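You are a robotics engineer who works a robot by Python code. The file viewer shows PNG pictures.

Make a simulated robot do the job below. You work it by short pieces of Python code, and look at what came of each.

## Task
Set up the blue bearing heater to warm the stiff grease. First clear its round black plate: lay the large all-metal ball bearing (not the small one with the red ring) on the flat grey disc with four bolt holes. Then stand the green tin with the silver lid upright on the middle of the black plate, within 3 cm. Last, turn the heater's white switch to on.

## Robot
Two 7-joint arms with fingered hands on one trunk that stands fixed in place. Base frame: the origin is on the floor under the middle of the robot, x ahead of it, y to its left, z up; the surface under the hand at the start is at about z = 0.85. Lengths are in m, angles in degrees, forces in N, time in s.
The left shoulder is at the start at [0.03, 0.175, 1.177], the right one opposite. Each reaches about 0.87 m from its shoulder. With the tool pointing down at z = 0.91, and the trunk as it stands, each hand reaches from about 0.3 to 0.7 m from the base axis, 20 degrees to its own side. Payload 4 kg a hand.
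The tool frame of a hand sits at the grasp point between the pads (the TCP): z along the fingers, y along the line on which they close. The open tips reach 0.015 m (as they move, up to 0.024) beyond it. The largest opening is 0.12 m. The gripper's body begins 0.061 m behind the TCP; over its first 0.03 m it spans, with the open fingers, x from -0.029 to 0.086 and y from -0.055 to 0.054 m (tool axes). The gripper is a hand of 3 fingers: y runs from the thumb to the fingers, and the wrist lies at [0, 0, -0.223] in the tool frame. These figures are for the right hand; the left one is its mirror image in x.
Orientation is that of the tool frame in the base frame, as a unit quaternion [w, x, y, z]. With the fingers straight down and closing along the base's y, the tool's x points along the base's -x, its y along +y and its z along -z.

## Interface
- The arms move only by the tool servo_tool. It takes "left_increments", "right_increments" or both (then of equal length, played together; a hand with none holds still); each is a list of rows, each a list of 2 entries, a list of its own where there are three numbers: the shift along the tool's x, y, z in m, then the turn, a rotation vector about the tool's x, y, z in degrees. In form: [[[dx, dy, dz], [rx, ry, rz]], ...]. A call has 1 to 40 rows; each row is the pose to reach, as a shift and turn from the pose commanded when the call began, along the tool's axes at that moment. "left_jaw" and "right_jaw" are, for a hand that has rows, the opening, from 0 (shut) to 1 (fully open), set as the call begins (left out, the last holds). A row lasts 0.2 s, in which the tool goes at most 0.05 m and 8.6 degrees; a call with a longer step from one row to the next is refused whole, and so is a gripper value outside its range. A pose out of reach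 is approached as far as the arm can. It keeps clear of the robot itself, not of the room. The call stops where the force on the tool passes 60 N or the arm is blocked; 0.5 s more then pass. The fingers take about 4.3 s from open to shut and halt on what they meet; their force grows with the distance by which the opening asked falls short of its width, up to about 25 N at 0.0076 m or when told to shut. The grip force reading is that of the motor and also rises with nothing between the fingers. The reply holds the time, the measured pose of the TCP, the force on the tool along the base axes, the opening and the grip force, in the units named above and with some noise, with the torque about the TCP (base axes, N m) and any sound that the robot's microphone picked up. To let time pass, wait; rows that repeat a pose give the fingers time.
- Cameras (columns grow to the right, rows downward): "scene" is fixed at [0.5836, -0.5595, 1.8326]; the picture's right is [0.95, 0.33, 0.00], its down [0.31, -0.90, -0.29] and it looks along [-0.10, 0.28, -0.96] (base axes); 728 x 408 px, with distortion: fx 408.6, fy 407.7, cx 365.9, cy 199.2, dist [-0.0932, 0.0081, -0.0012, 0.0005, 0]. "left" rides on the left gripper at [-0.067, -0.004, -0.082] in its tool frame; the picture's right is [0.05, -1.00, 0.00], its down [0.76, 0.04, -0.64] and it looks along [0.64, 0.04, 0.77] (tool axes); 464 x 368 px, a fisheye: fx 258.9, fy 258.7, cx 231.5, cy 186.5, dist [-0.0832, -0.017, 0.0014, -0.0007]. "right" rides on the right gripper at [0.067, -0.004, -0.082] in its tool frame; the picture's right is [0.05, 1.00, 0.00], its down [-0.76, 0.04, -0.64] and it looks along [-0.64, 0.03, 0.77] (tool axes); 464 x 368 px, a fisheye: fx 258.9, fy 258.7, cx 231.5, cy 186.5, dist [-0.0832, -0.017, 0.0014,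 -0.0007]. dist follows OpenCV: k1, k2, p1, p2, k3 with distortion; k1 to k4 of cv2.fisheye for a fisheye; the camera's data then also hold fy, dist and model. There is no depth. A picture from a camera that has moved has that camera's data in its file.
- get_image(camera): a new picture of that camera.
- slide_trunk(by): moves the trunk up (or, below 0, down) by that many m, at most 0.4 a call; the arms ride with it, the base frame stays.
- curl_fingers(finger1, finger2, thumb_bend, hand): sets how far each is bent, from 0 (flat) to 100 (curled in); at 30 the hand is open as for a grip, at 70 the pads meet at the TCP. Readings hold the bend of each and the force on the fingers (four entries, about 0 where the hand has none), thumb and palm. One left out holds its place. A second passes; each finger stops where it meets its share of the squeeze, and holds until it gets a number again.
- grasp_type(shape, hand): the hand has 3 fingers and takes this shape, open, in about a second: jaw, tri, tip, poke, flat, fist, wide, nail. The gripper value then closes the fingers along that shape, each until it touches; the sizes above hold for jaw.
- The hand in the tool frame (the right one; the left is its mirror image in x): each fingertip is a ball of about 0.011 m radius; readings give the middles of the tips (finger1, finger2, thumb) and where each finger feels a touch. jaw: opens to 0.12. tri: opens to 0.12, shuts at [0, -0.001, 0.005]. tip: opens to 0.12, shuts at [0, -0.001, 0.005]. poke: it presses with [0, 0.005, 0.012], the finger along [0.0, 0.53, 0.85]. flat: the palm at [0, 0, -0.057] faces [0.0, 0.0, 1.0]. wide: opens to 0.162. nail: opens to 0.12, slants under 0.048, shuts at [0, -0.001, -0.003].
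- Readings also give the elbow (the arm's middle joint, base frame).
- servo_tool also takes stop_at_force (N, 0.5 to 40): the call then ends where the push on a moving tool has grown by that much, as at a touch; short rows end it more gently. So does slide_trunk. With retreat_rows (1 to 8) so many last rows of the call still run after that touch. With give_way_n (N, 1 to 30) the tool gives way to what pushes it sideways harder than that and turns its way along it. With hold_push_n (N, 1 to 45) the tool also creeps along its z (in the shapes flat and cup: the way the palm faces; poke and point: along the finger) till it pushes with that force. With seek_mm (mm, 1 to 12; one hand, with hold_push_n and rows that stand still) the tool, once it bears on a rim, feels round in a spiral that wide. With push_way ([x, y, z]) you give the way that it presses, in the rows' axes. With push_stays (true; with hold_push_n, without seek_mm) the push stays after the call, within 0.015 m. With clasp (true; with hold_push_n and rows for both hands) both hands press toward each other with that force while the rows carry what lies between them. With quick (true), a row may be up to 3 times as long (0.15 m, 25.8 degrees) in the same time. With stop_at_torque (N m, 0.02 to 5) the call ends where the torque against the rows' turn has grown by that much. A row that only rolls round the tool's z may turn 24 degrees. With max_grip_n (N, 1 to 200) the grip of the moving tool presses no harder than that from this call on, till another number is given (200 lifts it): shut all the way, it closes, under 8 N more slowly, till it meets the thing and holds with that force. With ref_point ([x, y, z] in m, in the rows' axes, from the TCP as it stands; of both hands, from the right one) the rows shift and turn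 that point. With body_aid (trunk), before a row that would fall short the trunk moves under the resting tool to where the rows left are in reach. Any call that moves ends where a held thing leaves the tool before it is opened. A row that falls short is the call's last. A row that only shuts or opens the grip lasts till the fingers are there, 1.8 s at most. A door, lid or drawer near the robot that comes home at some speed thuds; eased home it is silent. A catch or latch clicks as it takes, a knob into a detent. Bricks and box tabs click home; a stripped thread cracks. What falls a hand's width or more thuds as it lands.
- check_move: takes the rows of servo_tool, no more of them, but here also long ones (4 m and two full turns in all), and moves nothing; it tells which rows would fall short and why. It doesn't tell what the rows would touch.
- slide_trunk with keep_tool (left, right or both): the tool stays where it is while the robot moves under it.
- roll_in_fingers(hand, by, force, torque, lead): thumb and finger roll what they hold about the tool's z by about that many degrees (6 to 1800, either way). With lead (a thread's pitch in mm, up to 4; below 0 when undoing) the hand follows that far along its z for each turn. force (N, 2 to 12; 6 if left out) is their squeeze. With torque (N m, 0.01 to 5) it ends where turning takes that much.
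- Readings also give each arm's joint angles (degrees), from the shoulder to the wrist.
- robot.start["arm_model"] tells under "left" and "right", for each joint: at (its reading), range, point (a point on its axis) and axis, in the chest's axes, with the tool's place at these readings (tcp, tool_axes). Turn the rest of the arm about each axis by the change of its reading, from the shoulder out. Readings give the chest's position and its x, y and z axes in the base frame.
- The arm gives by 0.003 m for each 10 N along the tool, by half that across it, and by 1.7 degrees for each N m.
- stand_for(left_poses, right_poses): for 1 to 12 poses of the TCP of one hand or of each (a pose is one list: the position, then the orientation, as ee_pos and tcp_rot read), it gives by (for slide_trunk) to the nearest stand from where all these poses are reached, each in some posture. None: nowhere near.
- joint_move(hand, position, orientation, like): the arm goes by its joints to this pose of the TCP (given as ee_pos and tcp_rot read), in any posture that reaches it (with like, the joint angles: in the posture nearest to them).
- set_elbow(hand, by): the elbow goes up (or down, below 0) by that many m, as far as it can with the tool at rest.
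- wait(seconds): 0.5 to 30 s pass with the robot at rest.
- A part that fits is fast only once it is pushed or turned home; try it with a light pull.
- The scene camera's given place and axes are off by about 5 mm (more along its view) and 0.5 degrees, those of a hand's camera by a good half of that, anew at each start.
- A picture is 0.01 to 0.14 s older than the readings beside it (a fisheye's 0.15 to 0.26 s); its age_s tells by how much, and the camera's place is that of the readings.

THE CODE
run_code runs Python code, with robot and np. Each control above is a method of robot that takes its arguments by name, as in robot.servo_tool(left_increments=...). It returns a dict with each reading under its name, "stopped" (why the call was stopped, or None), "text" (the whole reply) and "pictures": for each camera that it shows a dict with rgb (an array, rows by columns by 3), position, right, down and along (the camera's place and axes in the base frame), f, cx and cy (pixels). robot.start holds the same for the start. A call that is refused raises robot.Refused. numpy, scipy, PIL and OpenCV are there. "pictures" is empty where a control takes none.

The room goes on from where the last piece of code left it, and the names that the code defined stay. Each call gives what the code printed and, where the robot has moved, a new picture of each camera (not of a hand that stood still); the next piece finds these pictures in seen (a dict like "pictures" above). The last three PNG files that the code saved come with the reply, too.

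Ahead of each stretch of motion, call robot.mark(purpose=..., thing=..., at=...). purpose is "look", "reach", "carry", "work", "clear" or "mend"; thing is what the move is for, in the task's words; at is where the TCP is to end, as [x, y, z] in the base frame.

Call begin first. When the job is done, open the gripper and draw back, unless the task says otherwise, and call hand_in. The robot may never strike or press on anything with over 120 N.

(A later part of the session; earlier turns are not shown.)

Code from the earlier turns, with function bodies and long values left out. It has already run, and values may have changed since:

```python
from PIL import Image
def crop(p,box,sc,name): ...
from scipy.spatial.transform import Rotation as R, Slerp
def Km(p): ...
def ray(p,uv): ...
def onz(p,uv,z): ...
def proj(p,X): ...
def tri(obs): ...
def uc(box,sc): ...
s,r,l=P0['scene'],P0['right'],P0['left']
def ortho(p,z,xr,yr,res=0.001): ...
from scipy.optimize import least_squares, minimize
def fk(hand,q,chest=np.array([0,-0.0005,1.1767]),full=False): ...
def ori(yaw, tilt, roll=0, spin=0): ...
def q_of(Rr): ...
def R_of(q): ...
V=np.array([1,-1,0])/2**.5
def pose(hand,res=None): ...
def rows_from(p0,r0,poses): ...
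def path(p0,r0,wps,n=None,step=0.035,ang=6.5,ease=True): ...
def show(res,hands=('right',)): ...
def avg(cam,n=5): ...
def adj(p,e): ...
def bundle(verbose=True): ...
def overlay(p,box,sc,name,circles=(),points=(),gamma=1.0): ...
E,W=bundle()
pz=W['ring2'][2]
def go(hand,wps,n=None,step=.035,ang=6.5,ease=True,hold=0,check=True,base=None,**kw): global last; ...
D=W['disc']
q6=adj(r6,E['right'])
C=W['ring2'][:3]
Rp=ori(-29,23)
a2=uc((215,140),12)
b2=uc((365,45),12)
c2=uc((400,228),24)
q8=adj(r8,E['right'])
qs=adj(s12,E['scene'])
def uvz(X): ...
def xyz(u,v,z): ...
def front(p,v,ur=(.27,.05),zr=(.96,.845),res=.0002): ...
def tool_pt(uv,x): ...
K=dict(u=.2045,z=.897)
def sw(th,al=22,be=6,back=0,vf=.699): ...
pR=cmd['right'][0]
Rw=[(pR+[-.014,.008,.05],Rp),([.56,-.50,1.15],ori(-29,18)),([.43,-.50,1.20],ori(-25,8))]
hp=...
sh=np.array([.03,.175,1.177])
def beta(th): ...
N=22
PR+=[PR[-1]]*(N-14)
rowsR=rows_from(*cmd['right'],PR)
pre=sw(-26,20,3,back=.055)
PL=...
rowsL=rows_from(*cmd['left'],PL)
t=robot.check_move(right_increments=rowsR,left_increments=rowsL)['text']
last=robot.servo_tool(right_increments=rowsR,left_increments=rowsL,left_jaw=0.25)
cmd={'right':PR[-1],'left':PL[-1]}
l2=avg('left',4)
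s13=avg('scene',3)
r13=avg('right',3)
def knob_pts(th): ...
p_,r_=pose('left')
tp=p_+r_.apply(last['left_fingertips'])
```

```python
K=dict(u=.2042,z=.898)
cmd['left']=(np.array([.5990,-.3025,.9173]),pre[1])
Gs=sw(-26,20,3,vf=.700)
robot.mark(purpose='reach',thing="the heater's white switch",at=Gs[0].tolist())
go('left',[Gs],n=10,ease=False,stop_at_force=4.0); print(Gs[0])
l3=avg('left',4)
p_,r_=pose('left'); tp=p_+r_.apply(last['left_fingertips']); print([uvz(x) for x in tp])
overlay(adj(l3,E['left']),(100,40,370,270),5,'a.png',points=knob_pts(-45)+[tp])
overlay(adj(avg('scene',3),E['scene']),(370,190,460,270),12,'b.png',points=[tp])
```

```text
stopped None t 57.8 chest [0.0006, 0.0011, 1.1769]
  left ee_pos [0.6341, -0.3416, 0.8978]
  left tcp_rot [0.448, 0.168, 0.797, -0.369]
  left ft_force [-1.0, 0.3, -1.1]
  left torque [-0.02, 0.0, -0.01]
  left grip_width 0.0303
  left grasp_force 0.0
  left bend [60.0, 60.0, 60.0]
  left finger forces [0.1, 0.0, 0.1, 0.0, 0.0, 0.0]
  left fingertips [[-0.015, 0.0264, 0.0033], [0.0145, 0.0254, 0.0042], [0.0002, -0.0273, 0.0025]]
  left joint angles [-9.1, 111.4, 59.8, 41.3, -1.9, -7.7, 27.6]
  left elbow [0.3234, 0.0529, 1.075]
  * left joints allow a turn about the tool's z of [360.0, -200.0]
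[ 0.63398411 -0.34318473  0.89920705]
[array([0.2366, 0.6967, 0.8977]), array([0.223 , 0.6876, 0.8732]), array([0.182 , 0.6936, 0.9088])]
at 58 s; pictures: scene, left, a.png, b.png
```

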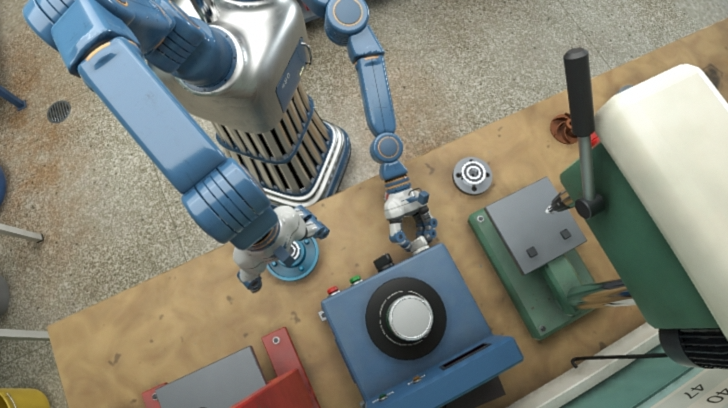

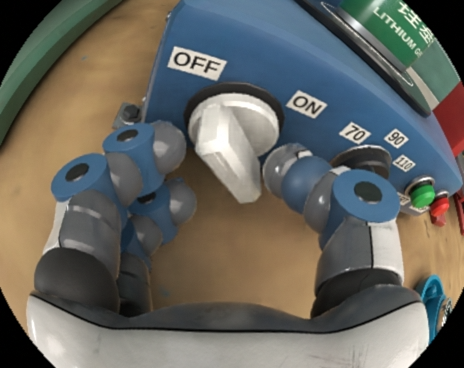

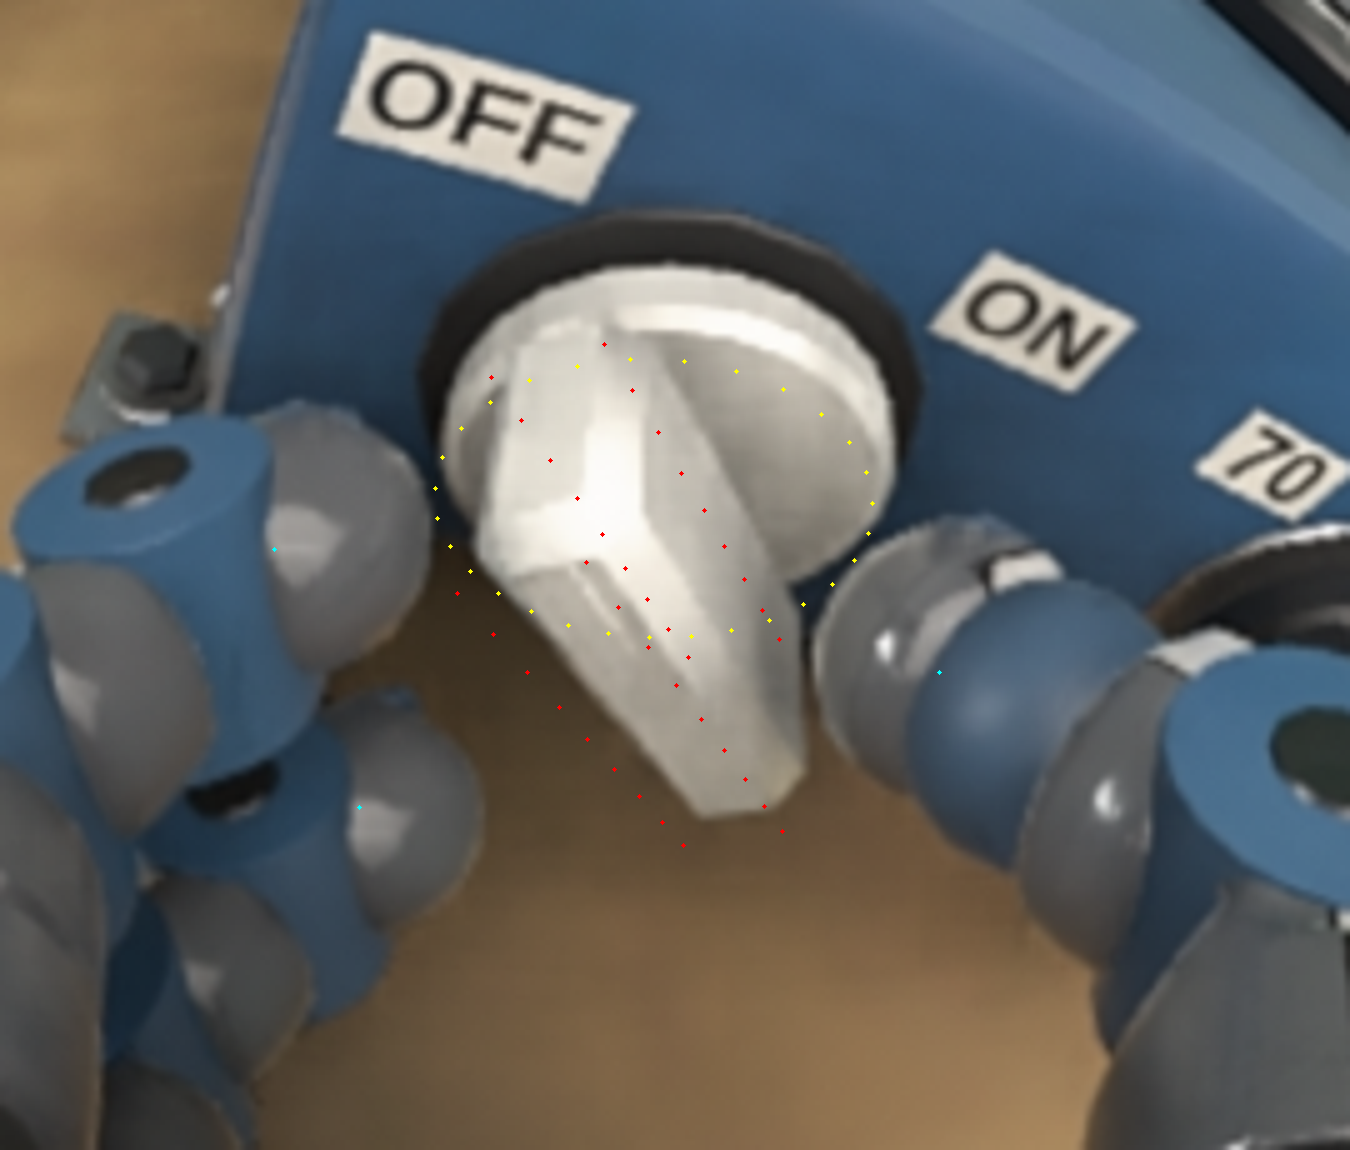

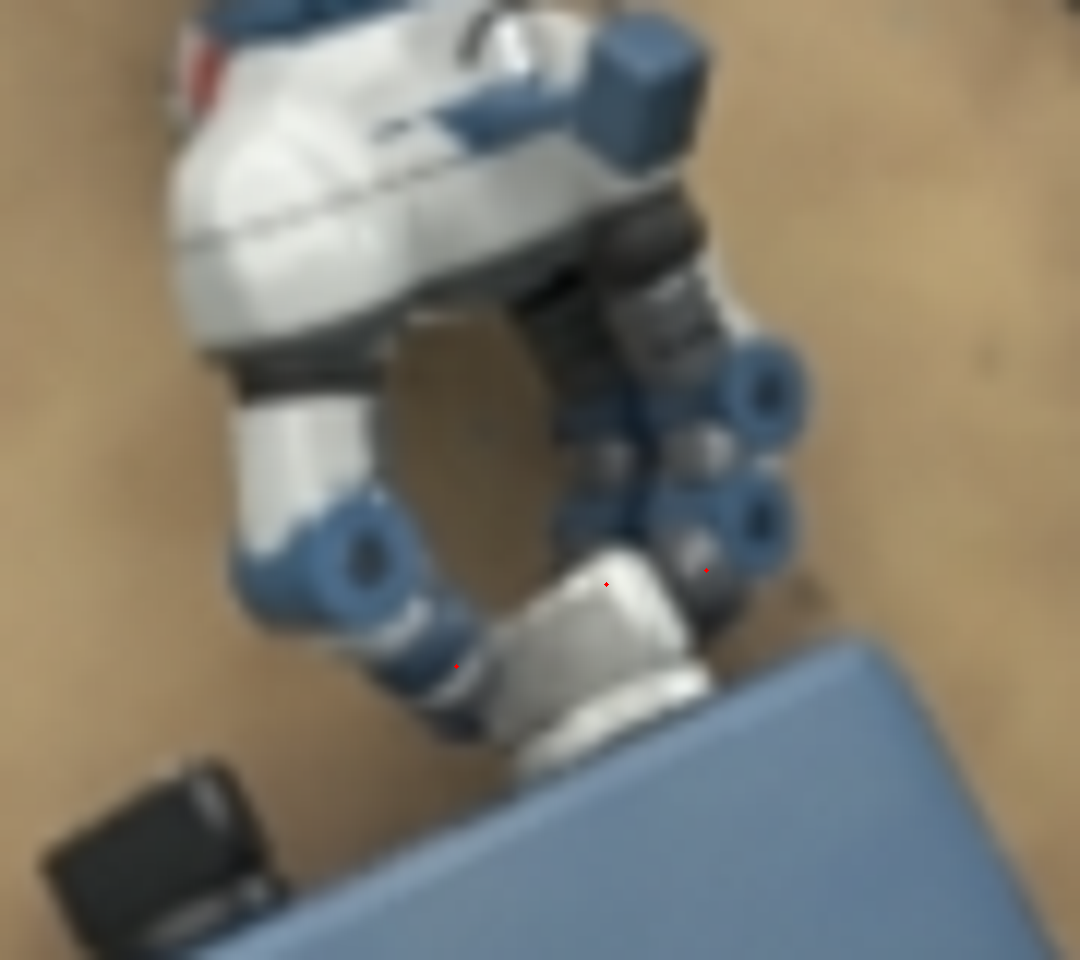

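```python
m2=uc((120,0),5); m3=uc((100,40),5); ql2=adj(l2,E['left']); ql3=adj(l3,E['left'])
for nm,(x2,x3) in {'OFFtl':((344,174),(371,31)),'OFFtr':((521,225),(637,107)),'OFFbr':((487,291),(586,204)),'ONtl':((768,319),(994,250)),'ONtr':((880,375),(1139,325)),'ONbl':((727,378),(928,326))}.items():
    X,e=tri([(ql2,m2(*x2)),(ql3,m3(*x3))]); print(nm,uvz(X),e)
def onv(p,uv,v):
    o,d=ray(p,uv); return uvz(o+d*(v-o@V)/(d@V))
def cfit(P):
    P=np.array(P)[:,[0,2]]; return least_squares(lambda x:np.hypot(*(P-x[:2]).T)-x[2],[.2,.9,.02]).x.round(4)
for v in (.7215,.7235,.7255):
    print(v,cfit([onv(ql3,m3(*x),v) for x in [(420,375),(440,300),(510,240),(610,210),(720,213),(815,245),(890,310),(922,390),(912,445)]]),
      cfit([onv(ql2,m2(*x),v) for x in [(366,420),(385,360),(440,315),(540,293),(630,312),(700,365),(724,425),(715,475)]]))
print(onv(ql3,m3(1033,322),.7235),onv(ql3,m3(487,118),.7235),onv(ql2,m2(803,372),.7235),onv(ql2,m2(418,233),.7235))
Image.fromarray(np.hstack([front(ql3,.7235,(.26,.15)),front(ql3,.689,(.26,.15))])).save('a.png')
```

```text
OFFtl [0.2437 0.7555 0.9119] [0.0, 0.0]
OFFtr [0.2174 0.7396 0.9208] [0.001, 0.001]
OFFbr [0.2177 0.738  0.909 ] [0.0008, 0.0008]
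ONtl [0.1864 0.7238 0.9296] [0.0011, 0.0011]
ONtr [0.1686 0.7241 0.9288] [0.0013, 0.0013]
ONbl [0.1848 0.7275 0.916 ] [0.0012, 0.0012]
0.7215 [0.2045 0.9015 0.0241] [0.2051 0.8985 0.0243]
0.7235 [0.2037 0.8995 0.0247] [0.2046 0.897  0.0247]
0.7255 [0.203  0.8977 0.0252] [0.2041 0.8955 0.0251]
[0.1783 0.7235 0.9254] [0.2305 0.7235 0.9255] [0.1784 0.7235 0.923 ] [0.2318 0.7235 0.9228]
at 58 s; pictures: a.png
```

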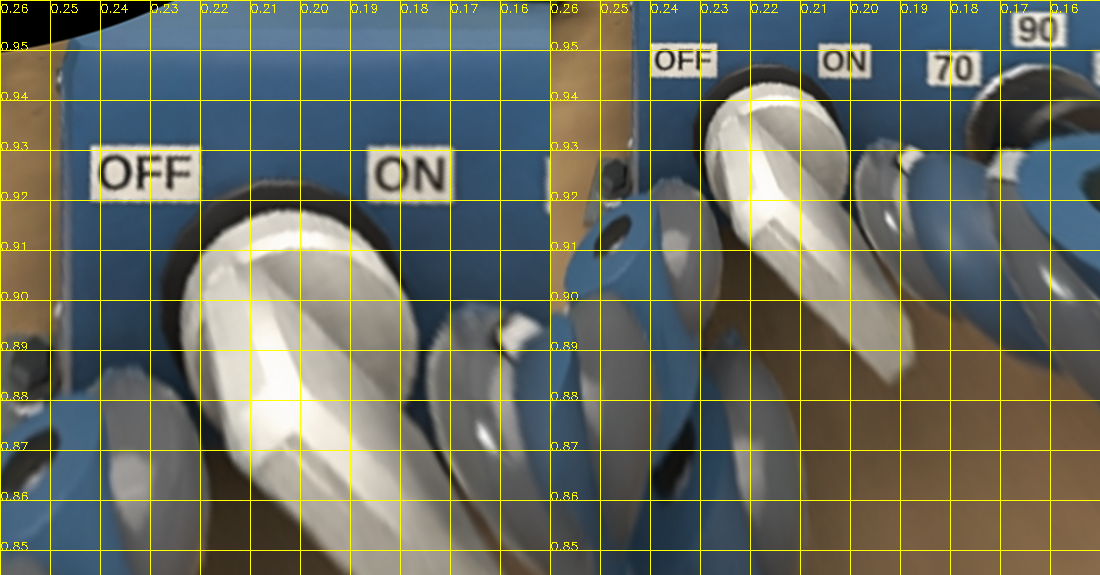

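```python
K=dict(u=.2036,z=.8987)
cmd['left']=(np.array([.6341,-.3417,.8979]),Gs[1])
Gs=sw(-26,20,3,vf=.7012)
robot.mark(purpose='work',thing="the heater's white switch",at=sw(45,20,-4,vf=.7012)[0].tolist())
go('left',[Gs],n=2,hold=2,left_jaw=0.03,max_grip_n=20)
```

```text
stopped None t 59.1 chest [0.0008, 0.0012, 1.1769]
  left ee_pos [0.6353, -0.3473, 0.9018]
  left tcp_rot [0.448, 0.168, 0.797, -0.369]
  left ft_force [0.2, -1.8, -0.4]
  left torque [0.0, 0.03, 0.02]
  left grip_width 0.0119
  left grasp_force 19.4
  left bend [62.0, 72.0, 67.0]
  left finger forces [2.1, 0.5, 0.1, 0.1, 2.9, 0.0]
  left fingertips [[-0.015, 0.0219, 0.0051], [0.0153, 0.0141, 0.0054], [0.0004, -0.0159, 0.0024]]
  left joint angles [-10.3, 111.4, 59.6, 39.8, -1.3, -7.2, 27.8]
  left elbow [0.3249, 0.0484, 1.0773]
  * left_mean force [0.05, 0.47, -0.26]
  * left_touch [[-0.0162, 0.0139, 0.0035], [0.0117, 0.0043, 0.0029], [0.0029, -0.0065, 0.0052]]
  * right_mean force [-0.33, 0.16, 0.21]
  * left joints allow a turn about the tool's z of [360.0, -200.0]
at 59 s; pictures: scene, left
```

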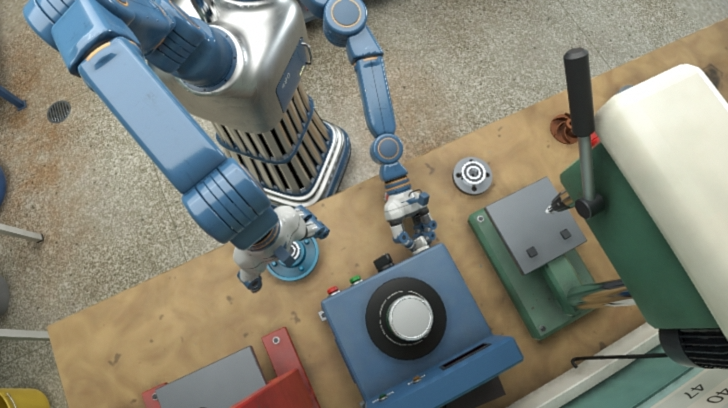

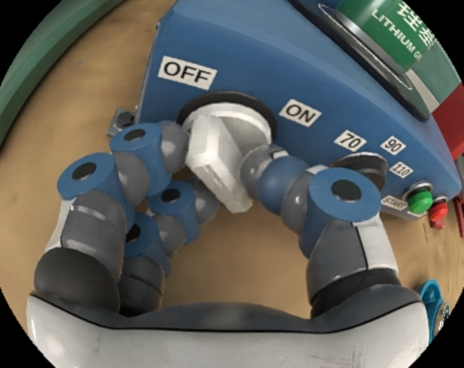

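```python
base=(Gs[0]+np.array([.0004,-.0012,.0009]),Gs[1])
ths=np.linspace(-26,45,12)[1:]
Pp=[sw(th,20,beta(th),vf=.7012) for th in ths]
rows=rows_from(*base,Pp)
t=robot.check_move(left_increments=rows)['text']; assert t.startswith('every'),t
last=robot.servo_tool(left_increments=rows,stop_at_torque=0.7)
show(last,('left',)); print(Pp[-1][0],q_of(Pp[-1][1]))
cmd['left']=Pp[-1] if last['stopped'] is None else pose('left')
l4=avg('left',4); ql4=adj(l4,E['left'])
Image.fromarray(np.hstack([front(ql4,.7235,(.26,.15)),front(ql4,.689,(.26,.15))])).save('a.png')
r14=avg('right',3)
Image.fromarray(np.hstack([r13['rgb'][150:290,150:330],r14['rgb'][150:290,150:330]])).resize((1440,560),Image.BICUBIC).save('b.png')
```

```text
stopped None t 61.9 chest [-0.0001, -0.0001, 1.1749]
  left ee_pos [0.6332, -0.3469, 0.9002]
  left tcp_rot [0.596, 0.519, 0.609, 0.07]
  left ft_force [1.7, -5.9, 0.3]
  left torque [-0.16, -0.13, 0.0]
  left grip_width 0.0103
  left grasp_force 20.4
  left bend [66.0, 74.0, 69.0]
  left finger forces [10.6, 6.4, 0.1, 0.0, 16.4, 0.0]
  left fingertips [[-0.015, 0.0179, 0.0036], [0.0146, 0.0144, 0.0023], [0.0, -0.0154, 0.0033]]
  left joint angles [-26.5, 104.5, 22.4, 42.3, 8.2, -31.3, -4.8]
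  left elbow [0.3057, -0.0069, 1.1227]
  * left_touch [[-0.0178, 0.0122, 0.0098], [0.0143, 0.0049, 0.0033], [0.0005, -0.0062, 0.0029]]
  * left joints allow a turn about the tool's z of [260.0, -220.0]
[ 0.63191605 -0.34436696  0.90084636] [0.5919841886310684, 0.5194367958795733, 0.6117868053233132, 0.07387178303975525]
at 62 s; pictures: scene, left, a.png, b.png
```

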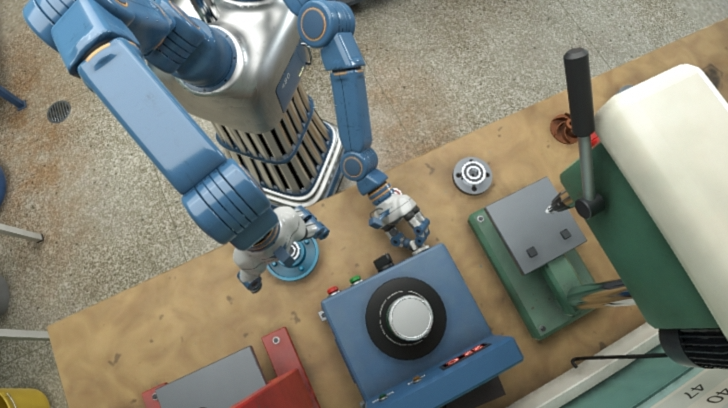

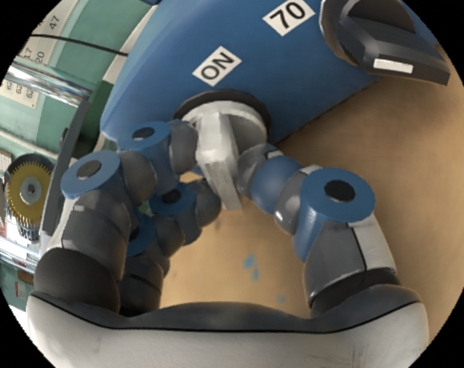

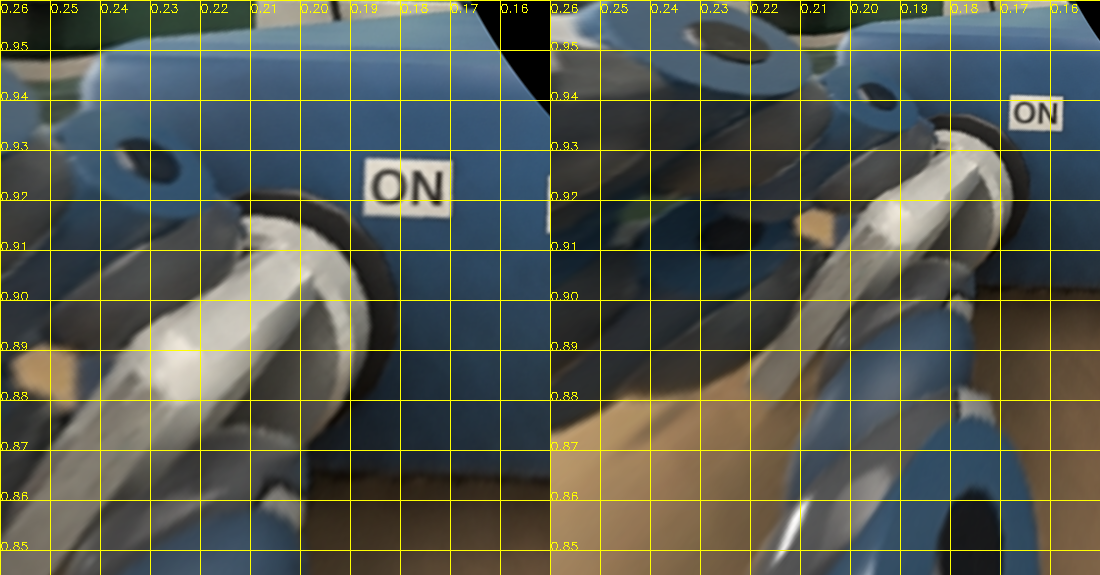

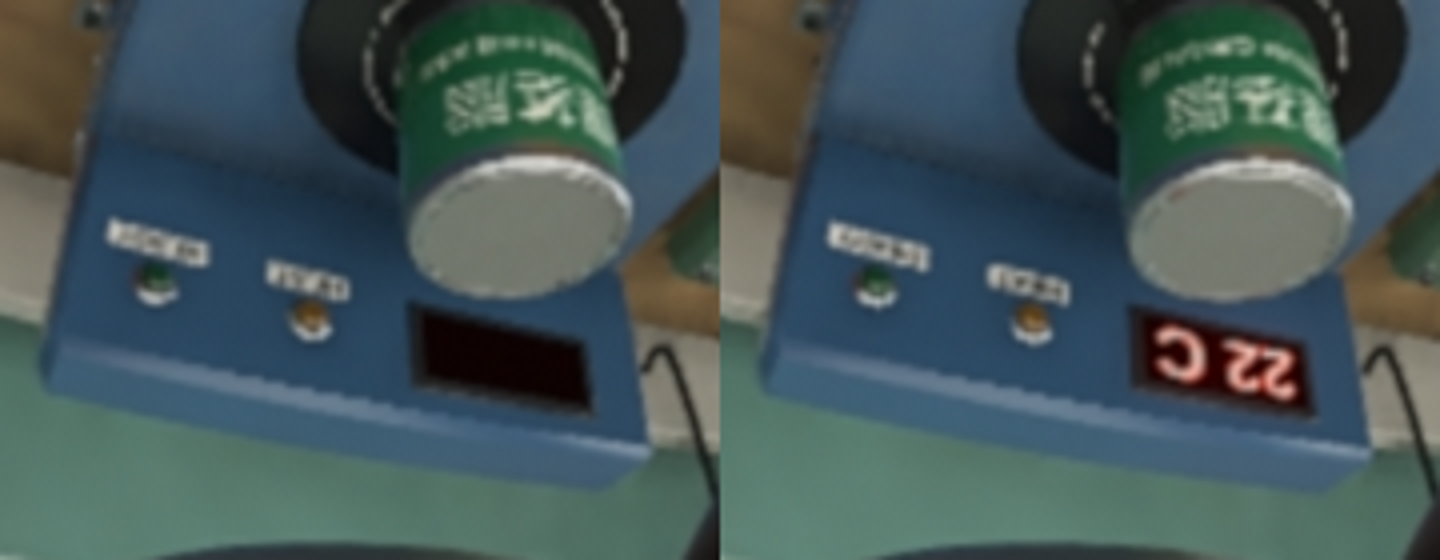

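```python
print([ln for ln in last['text'].split('\n') if not ln.startswith(('left_','right_'))])
last=robot.curl_fingers(finger1=71,finger2=63,hand='left'); show(last,('left',))
print([ln for ln in last['text'].split('\n') if not ln.startswith(('left_','right_'))])
l5=avg('left',4); ql5=adj(l5,E['left'])
Image.fromarray(np.hstack([front(ql5,.7235,(.26,.15)),front(ql5,.689,(.26,.15))])).save('a.png')
crop(l5,(100,30,370,270),4,'b.png')
```

```text
['time_s: 61.9', "left joints allow a turn about the tool's z of: [260.0, -220.0]", 'trunk travel left (down, up): [-0.238, 0.302]', 'chest position: [-0.0001, -0.0001, 1.1749]', 'chest axes: [[1.0, 0.0, -0.0006], [0.0, 1.0, 0.0007], [0.0006, -0.0007, 1.0]]']
stopped None t 63.0 chest [-0.0005, 0.0003, 1.1749]
  left ee_pos [0.6289, -0.3452, 0.899]
  left tcp_rot [0.592, 0.521, 0.611, 0.072]
  left ft_force [-3.1, -0.5, -0.1]
  left torque [-0.2, -0.11, -0.02]
  left grip_width 0.02
  left grasp_force 14.7
  left bend [65.0, 62.0, 69.0]
  left finger forces [16.0, 0.0, 0.0, 0.0, 13.2, 0.0]
  left fingertips [[-0.0169, 0.0179, 0.0039], [0.0142, 0.0251, 0.0027], [0.0003, -0.0127, 0.0031]]
  left joint angles [-26.7, 104.1, 22.2, 43.2, 9.3, -31.8, -5.7]
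  left elbow [0.3059, -0.0067, 1.1226]
  * left_mean force [-1.88, -2.95, 0.05]
  * left_touch [[-0.0188, 0.012, 0.01], None, [0.0006, -0.0039, 0.0021]]
  * right_mean force [-0.14, -0.25, -0.06]
  * heard click
['time_s: 63.0', 'trunk travel left (down, up): [-0.238, 0.302]', 'chest position: [-0.0005, 0.0003, 1.1749]', 'chest axes: [[1.0, 0.0, -0.0002], [0.0, 1.0, 0.0003], [0.0002, -0.0003, 1.0]]', 'heard: click']
at 63 s; pictures: scene, left, a.png, b.png
```

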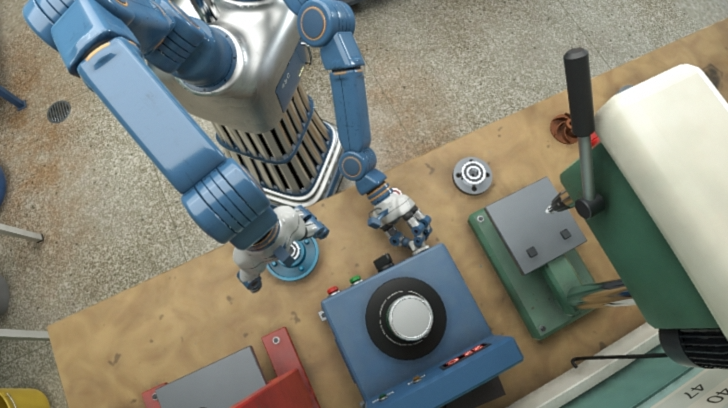

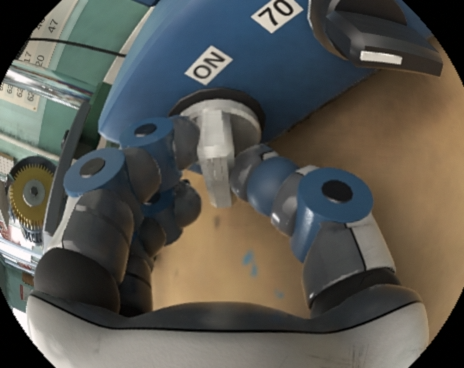

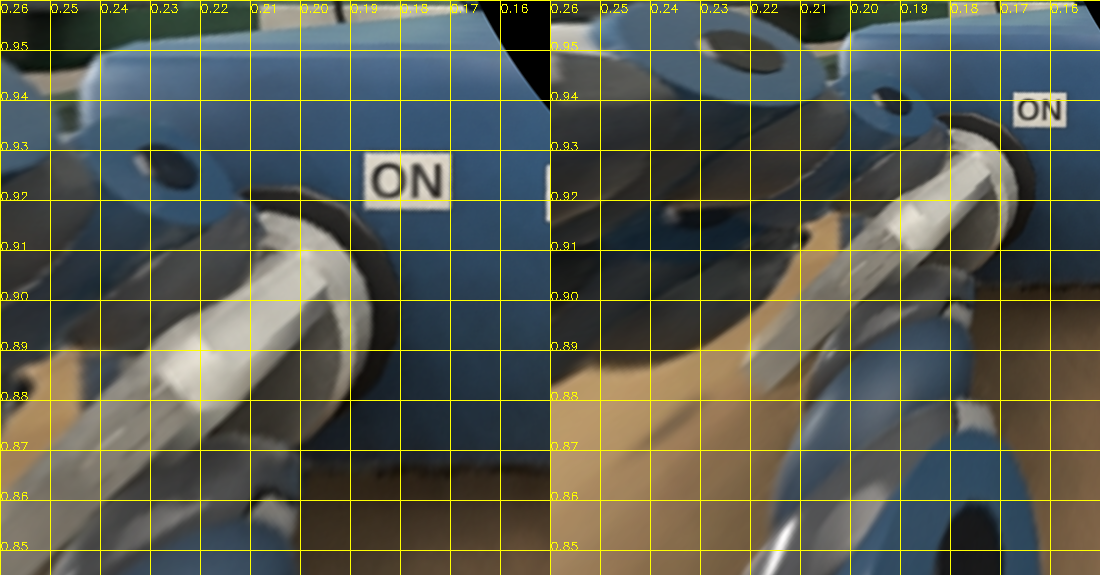

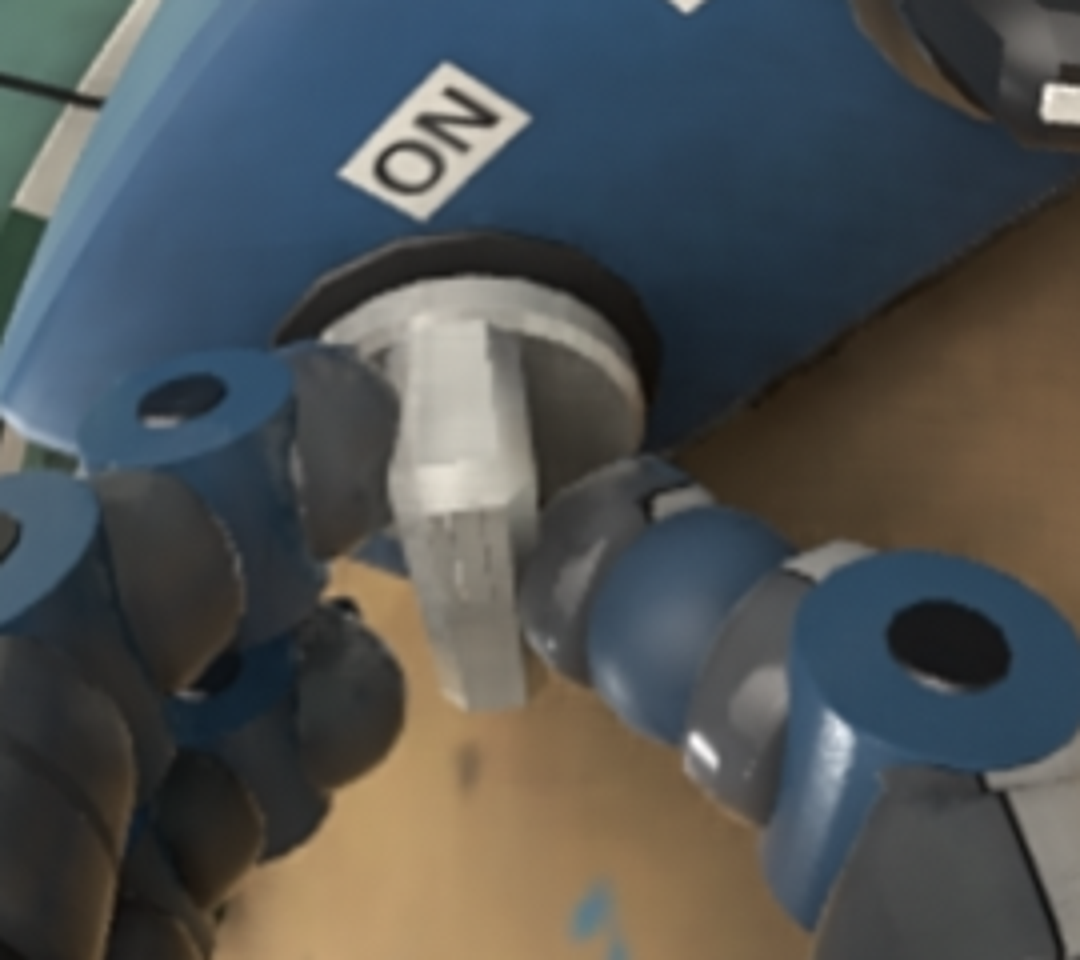

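```python
pc,rc=cmd['left']; zt=rc.apply([0,0,1])
end=np.array([.53,-.21,1.03])
robot.mark(purpose='clear',thing="the heater's white switch",at=end.tolist())
last=robot.servo_tool(left_increments=[[[0,0,0],[0,0,0]]],left_jaw=0.21); show(last,('left',))
if max(last['left_finger forces'])<5:
    go('left',[(pc-.035*zt+[0,0,.003],rc),(pc-.08*zt+[0,.01,.04],R.from_rotvec(-V*np.radians(8))*rc),(end,R.from_rotvec(V*np.radians(20))*ori(-47,72))],n=11)
    l6=avg('left',4); s15=avg('scene',4); r15=avg('right',3); ql6=adj(l6,E['left'])
    Image.fromarray(np.vstack([front(ql6,.7235),front(ql6,.689)])).save('a.png')
    overlay(adj(s15,E['scene']),(240,140,540,408),4,'b.png',[(C[0],C[1],pz+.085,.042),(D[0],D[1],D[2]+.017,.031),(*W['small'],.024),(*W['blue'],.026)])
    im=Image.fromarray(r15['rgb']).crop((130,20,464,300)).rotate(180); im.resize((im.width*4,im.height*4),Image.BICUBIC).save('c.png')
```

```text
stopped None t 64.5 chest [-0.0004, 0.001, 1.1756]
  left ee_pos [0.6333, -0.3449, 0.9008]
  left tcp_rot [0.591, 0.521, 0.612, 0.075]
  left ft_force [0.5, -0.5, 0.0]
  left torque [-0.01, -0.01, 0.01]
  left grip_width 0.0239
  left grasp_force 0.2
  left bend [61.0, 63.0, 64.0]
  left finger forces [0.1, 0.0, 0.0, 0.0, 0.3, 0.1]
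  left fingertips [[-0.0177, 0.0227, 0.0042], [0.0152, 0.0233, 0.0035], [-0.0004, -0.0191, 0.0026]]
  left joint angles [-26.8, 103.9, 22.0, 43.0, 10.2, -31.5, -6.3]
  left elbow [0.3046, -0.0081, 1.1228]
  * left_mean force [-1.82, -0.31, -1.45]
  * right_mean force [0.01, 0.02, 0.11]
  * left joints allow a turn about the tool's z of [260.0, -220.0]
stopped None t 67.2 chest [0.0003, 0.0001, 1.1779]
  left ee_pos [0.5311, -0.2088, 1.0283]
  left tcp_rot [0.583, 0.415, 0.691, -0.1]
  left ft_force [-0.4, 0.0, -0.6]
  left torque [0.0, -0.01, 0.04]
  left grip_width 0.0244
  left grasp_force 0.1
  left bend [61.0, 62.0, 62.0]
  left finger forces [0.0, 0.0, 0.0, 0.0, 0.0, 0.0]
  left fingertips [[-0.0161, 0.023, 0.0052], [0.015, 0.0227, 0.0054], [0.0001, -0.0246, 0.0037]]
  left joint angles [0.0, 69.6, 36.8, 109.8, 3.2, -50.2, 10.9]
  left elbow [0.3551, 0.1848, 1.2681]
  * left joints allow a turn about the tool's z of [270.0, -230.0]
at 67 s; pictures: scene, left, a.png, b.png, c.png
```

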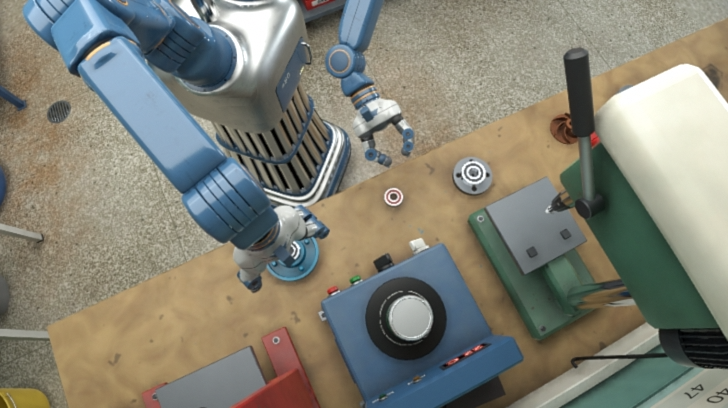

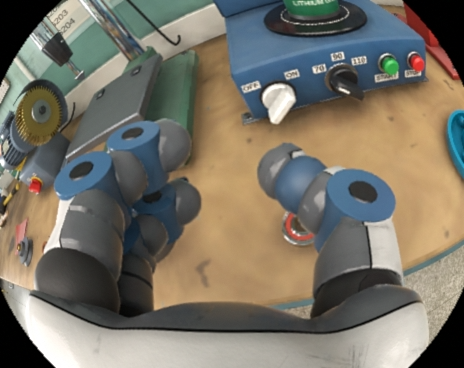

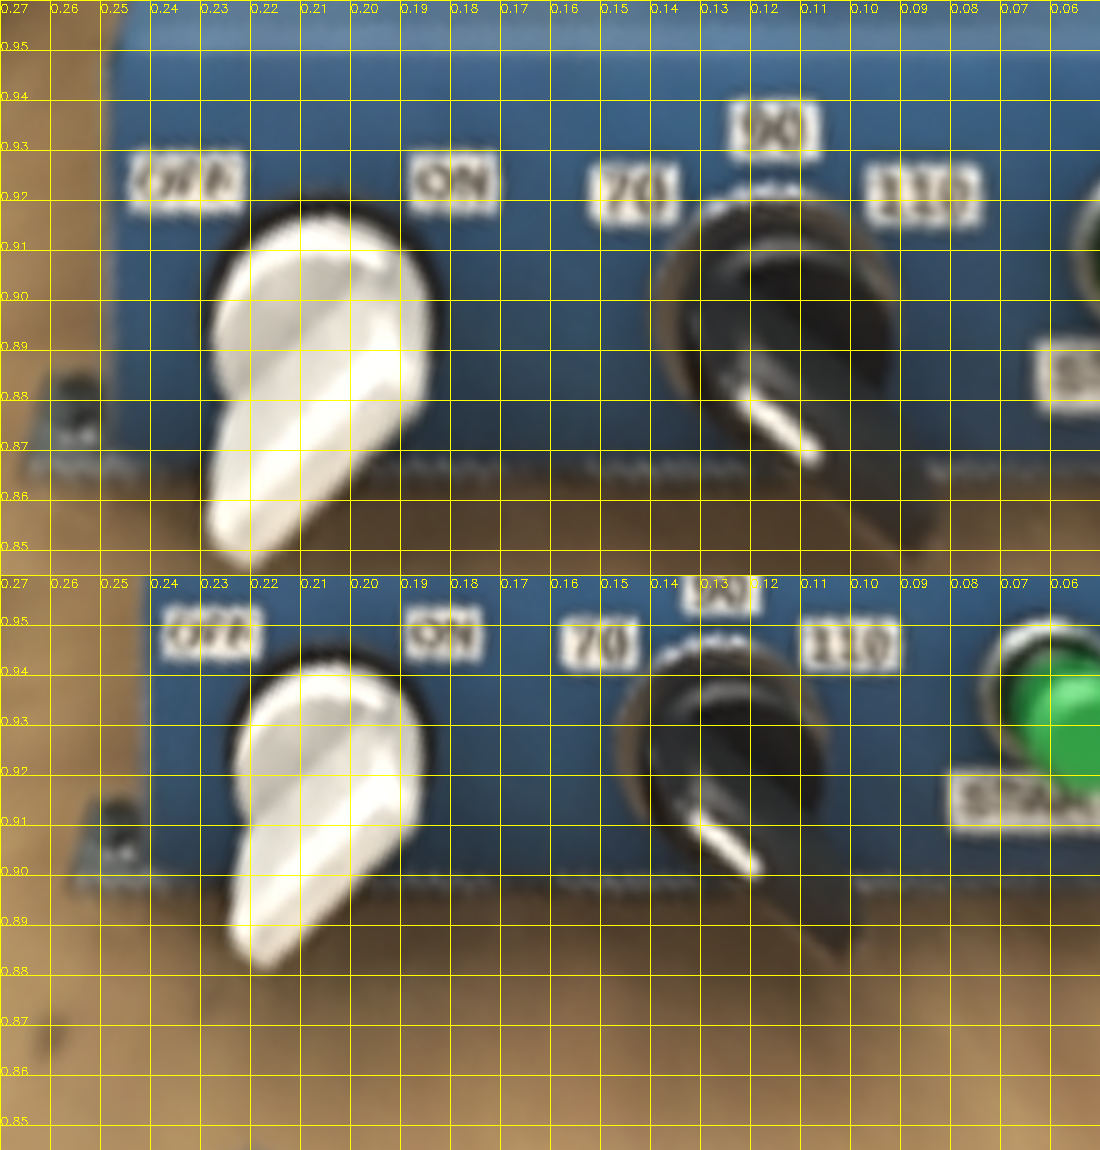

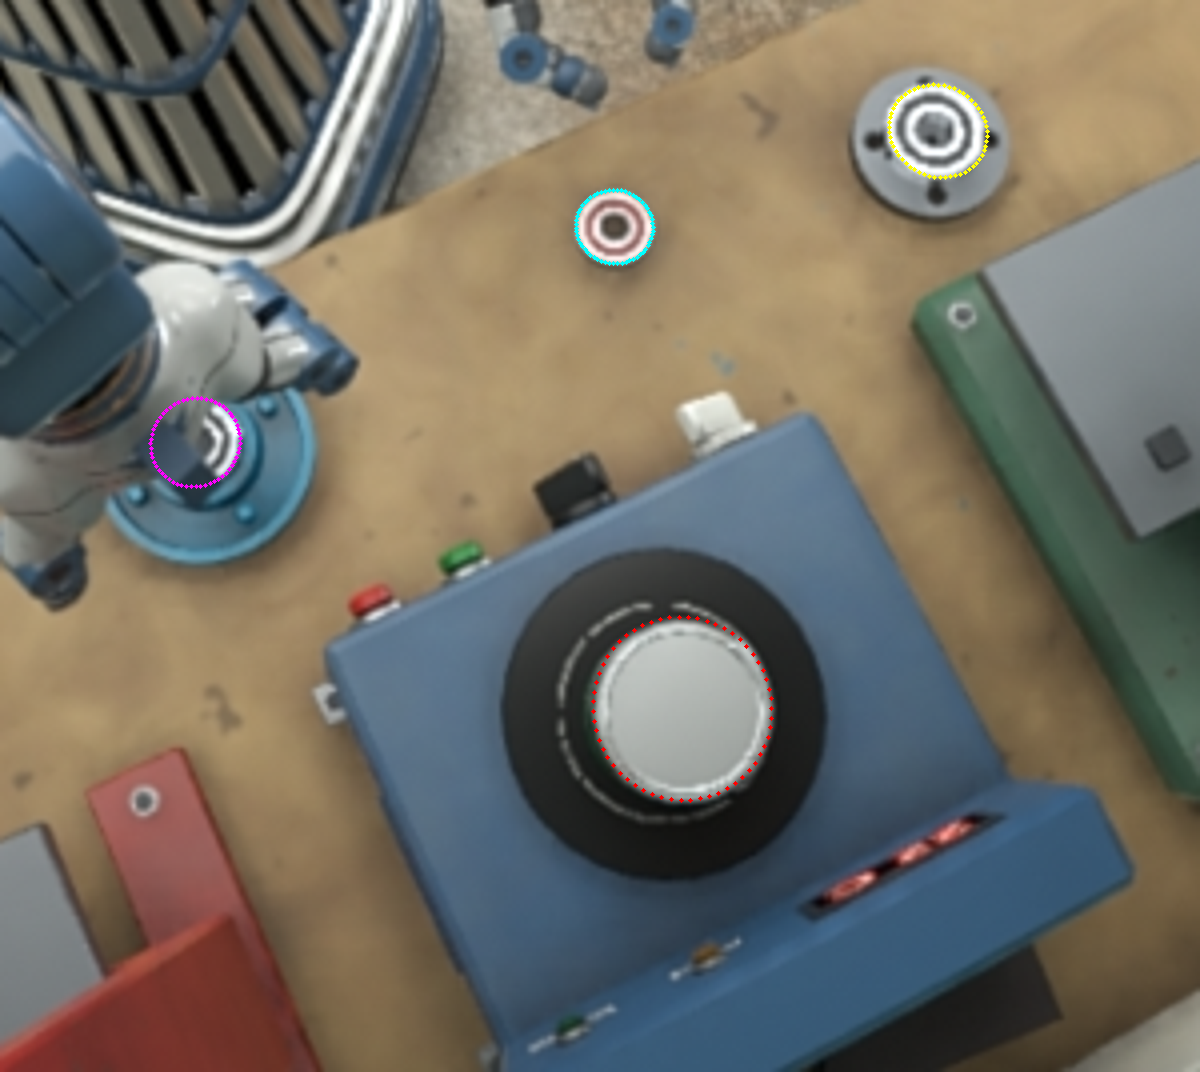

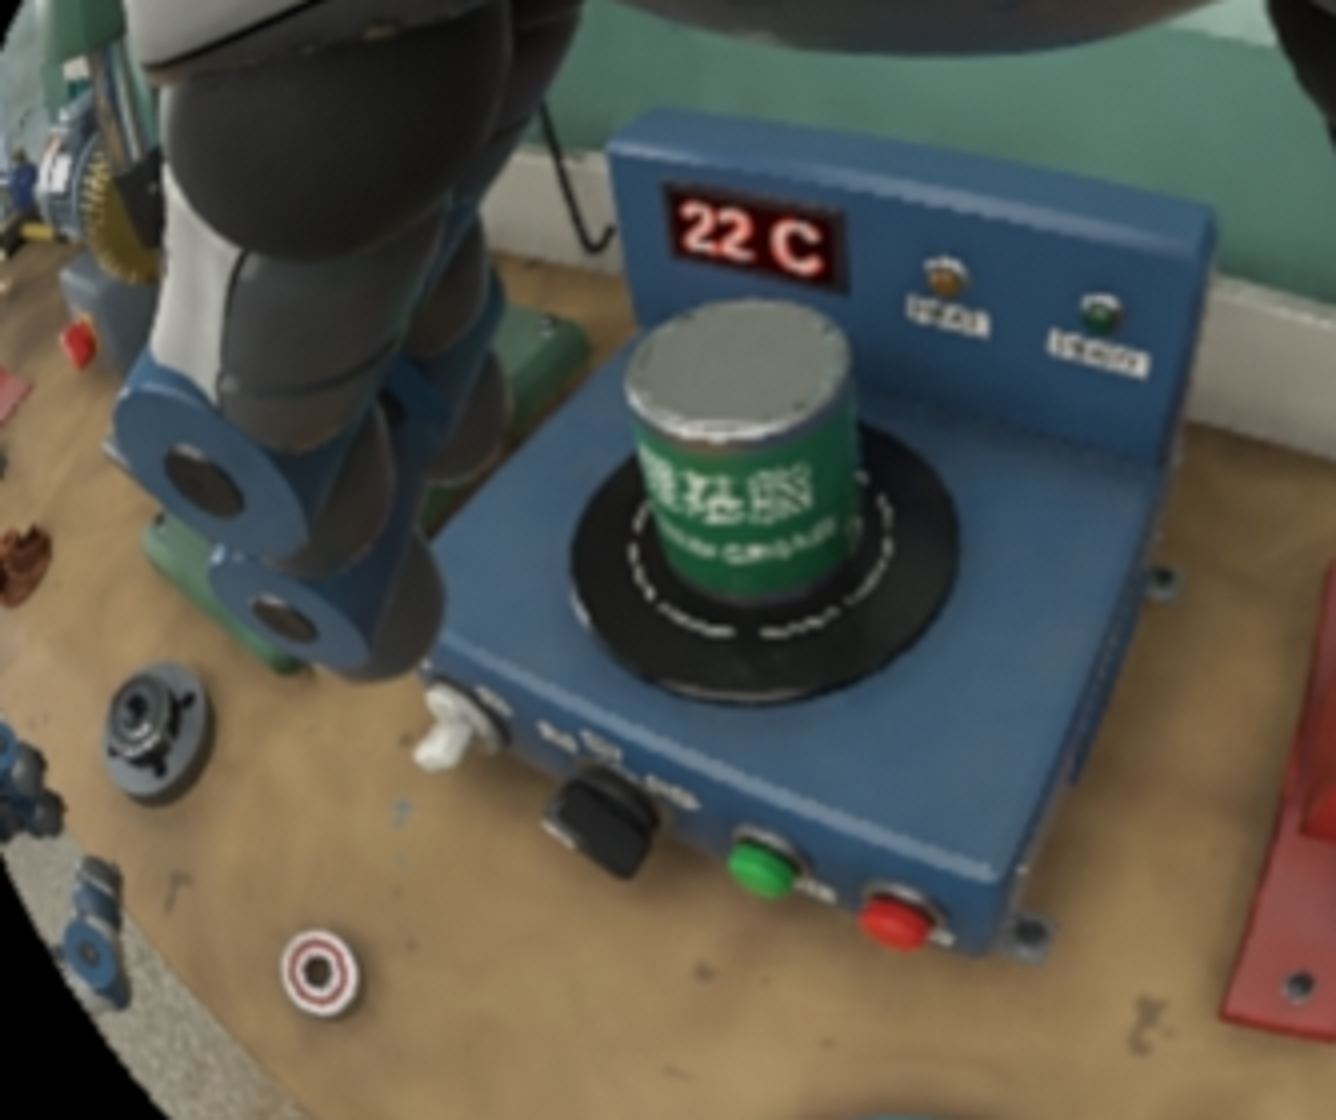

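Request:
hand_in()

```text
Handed in.
```

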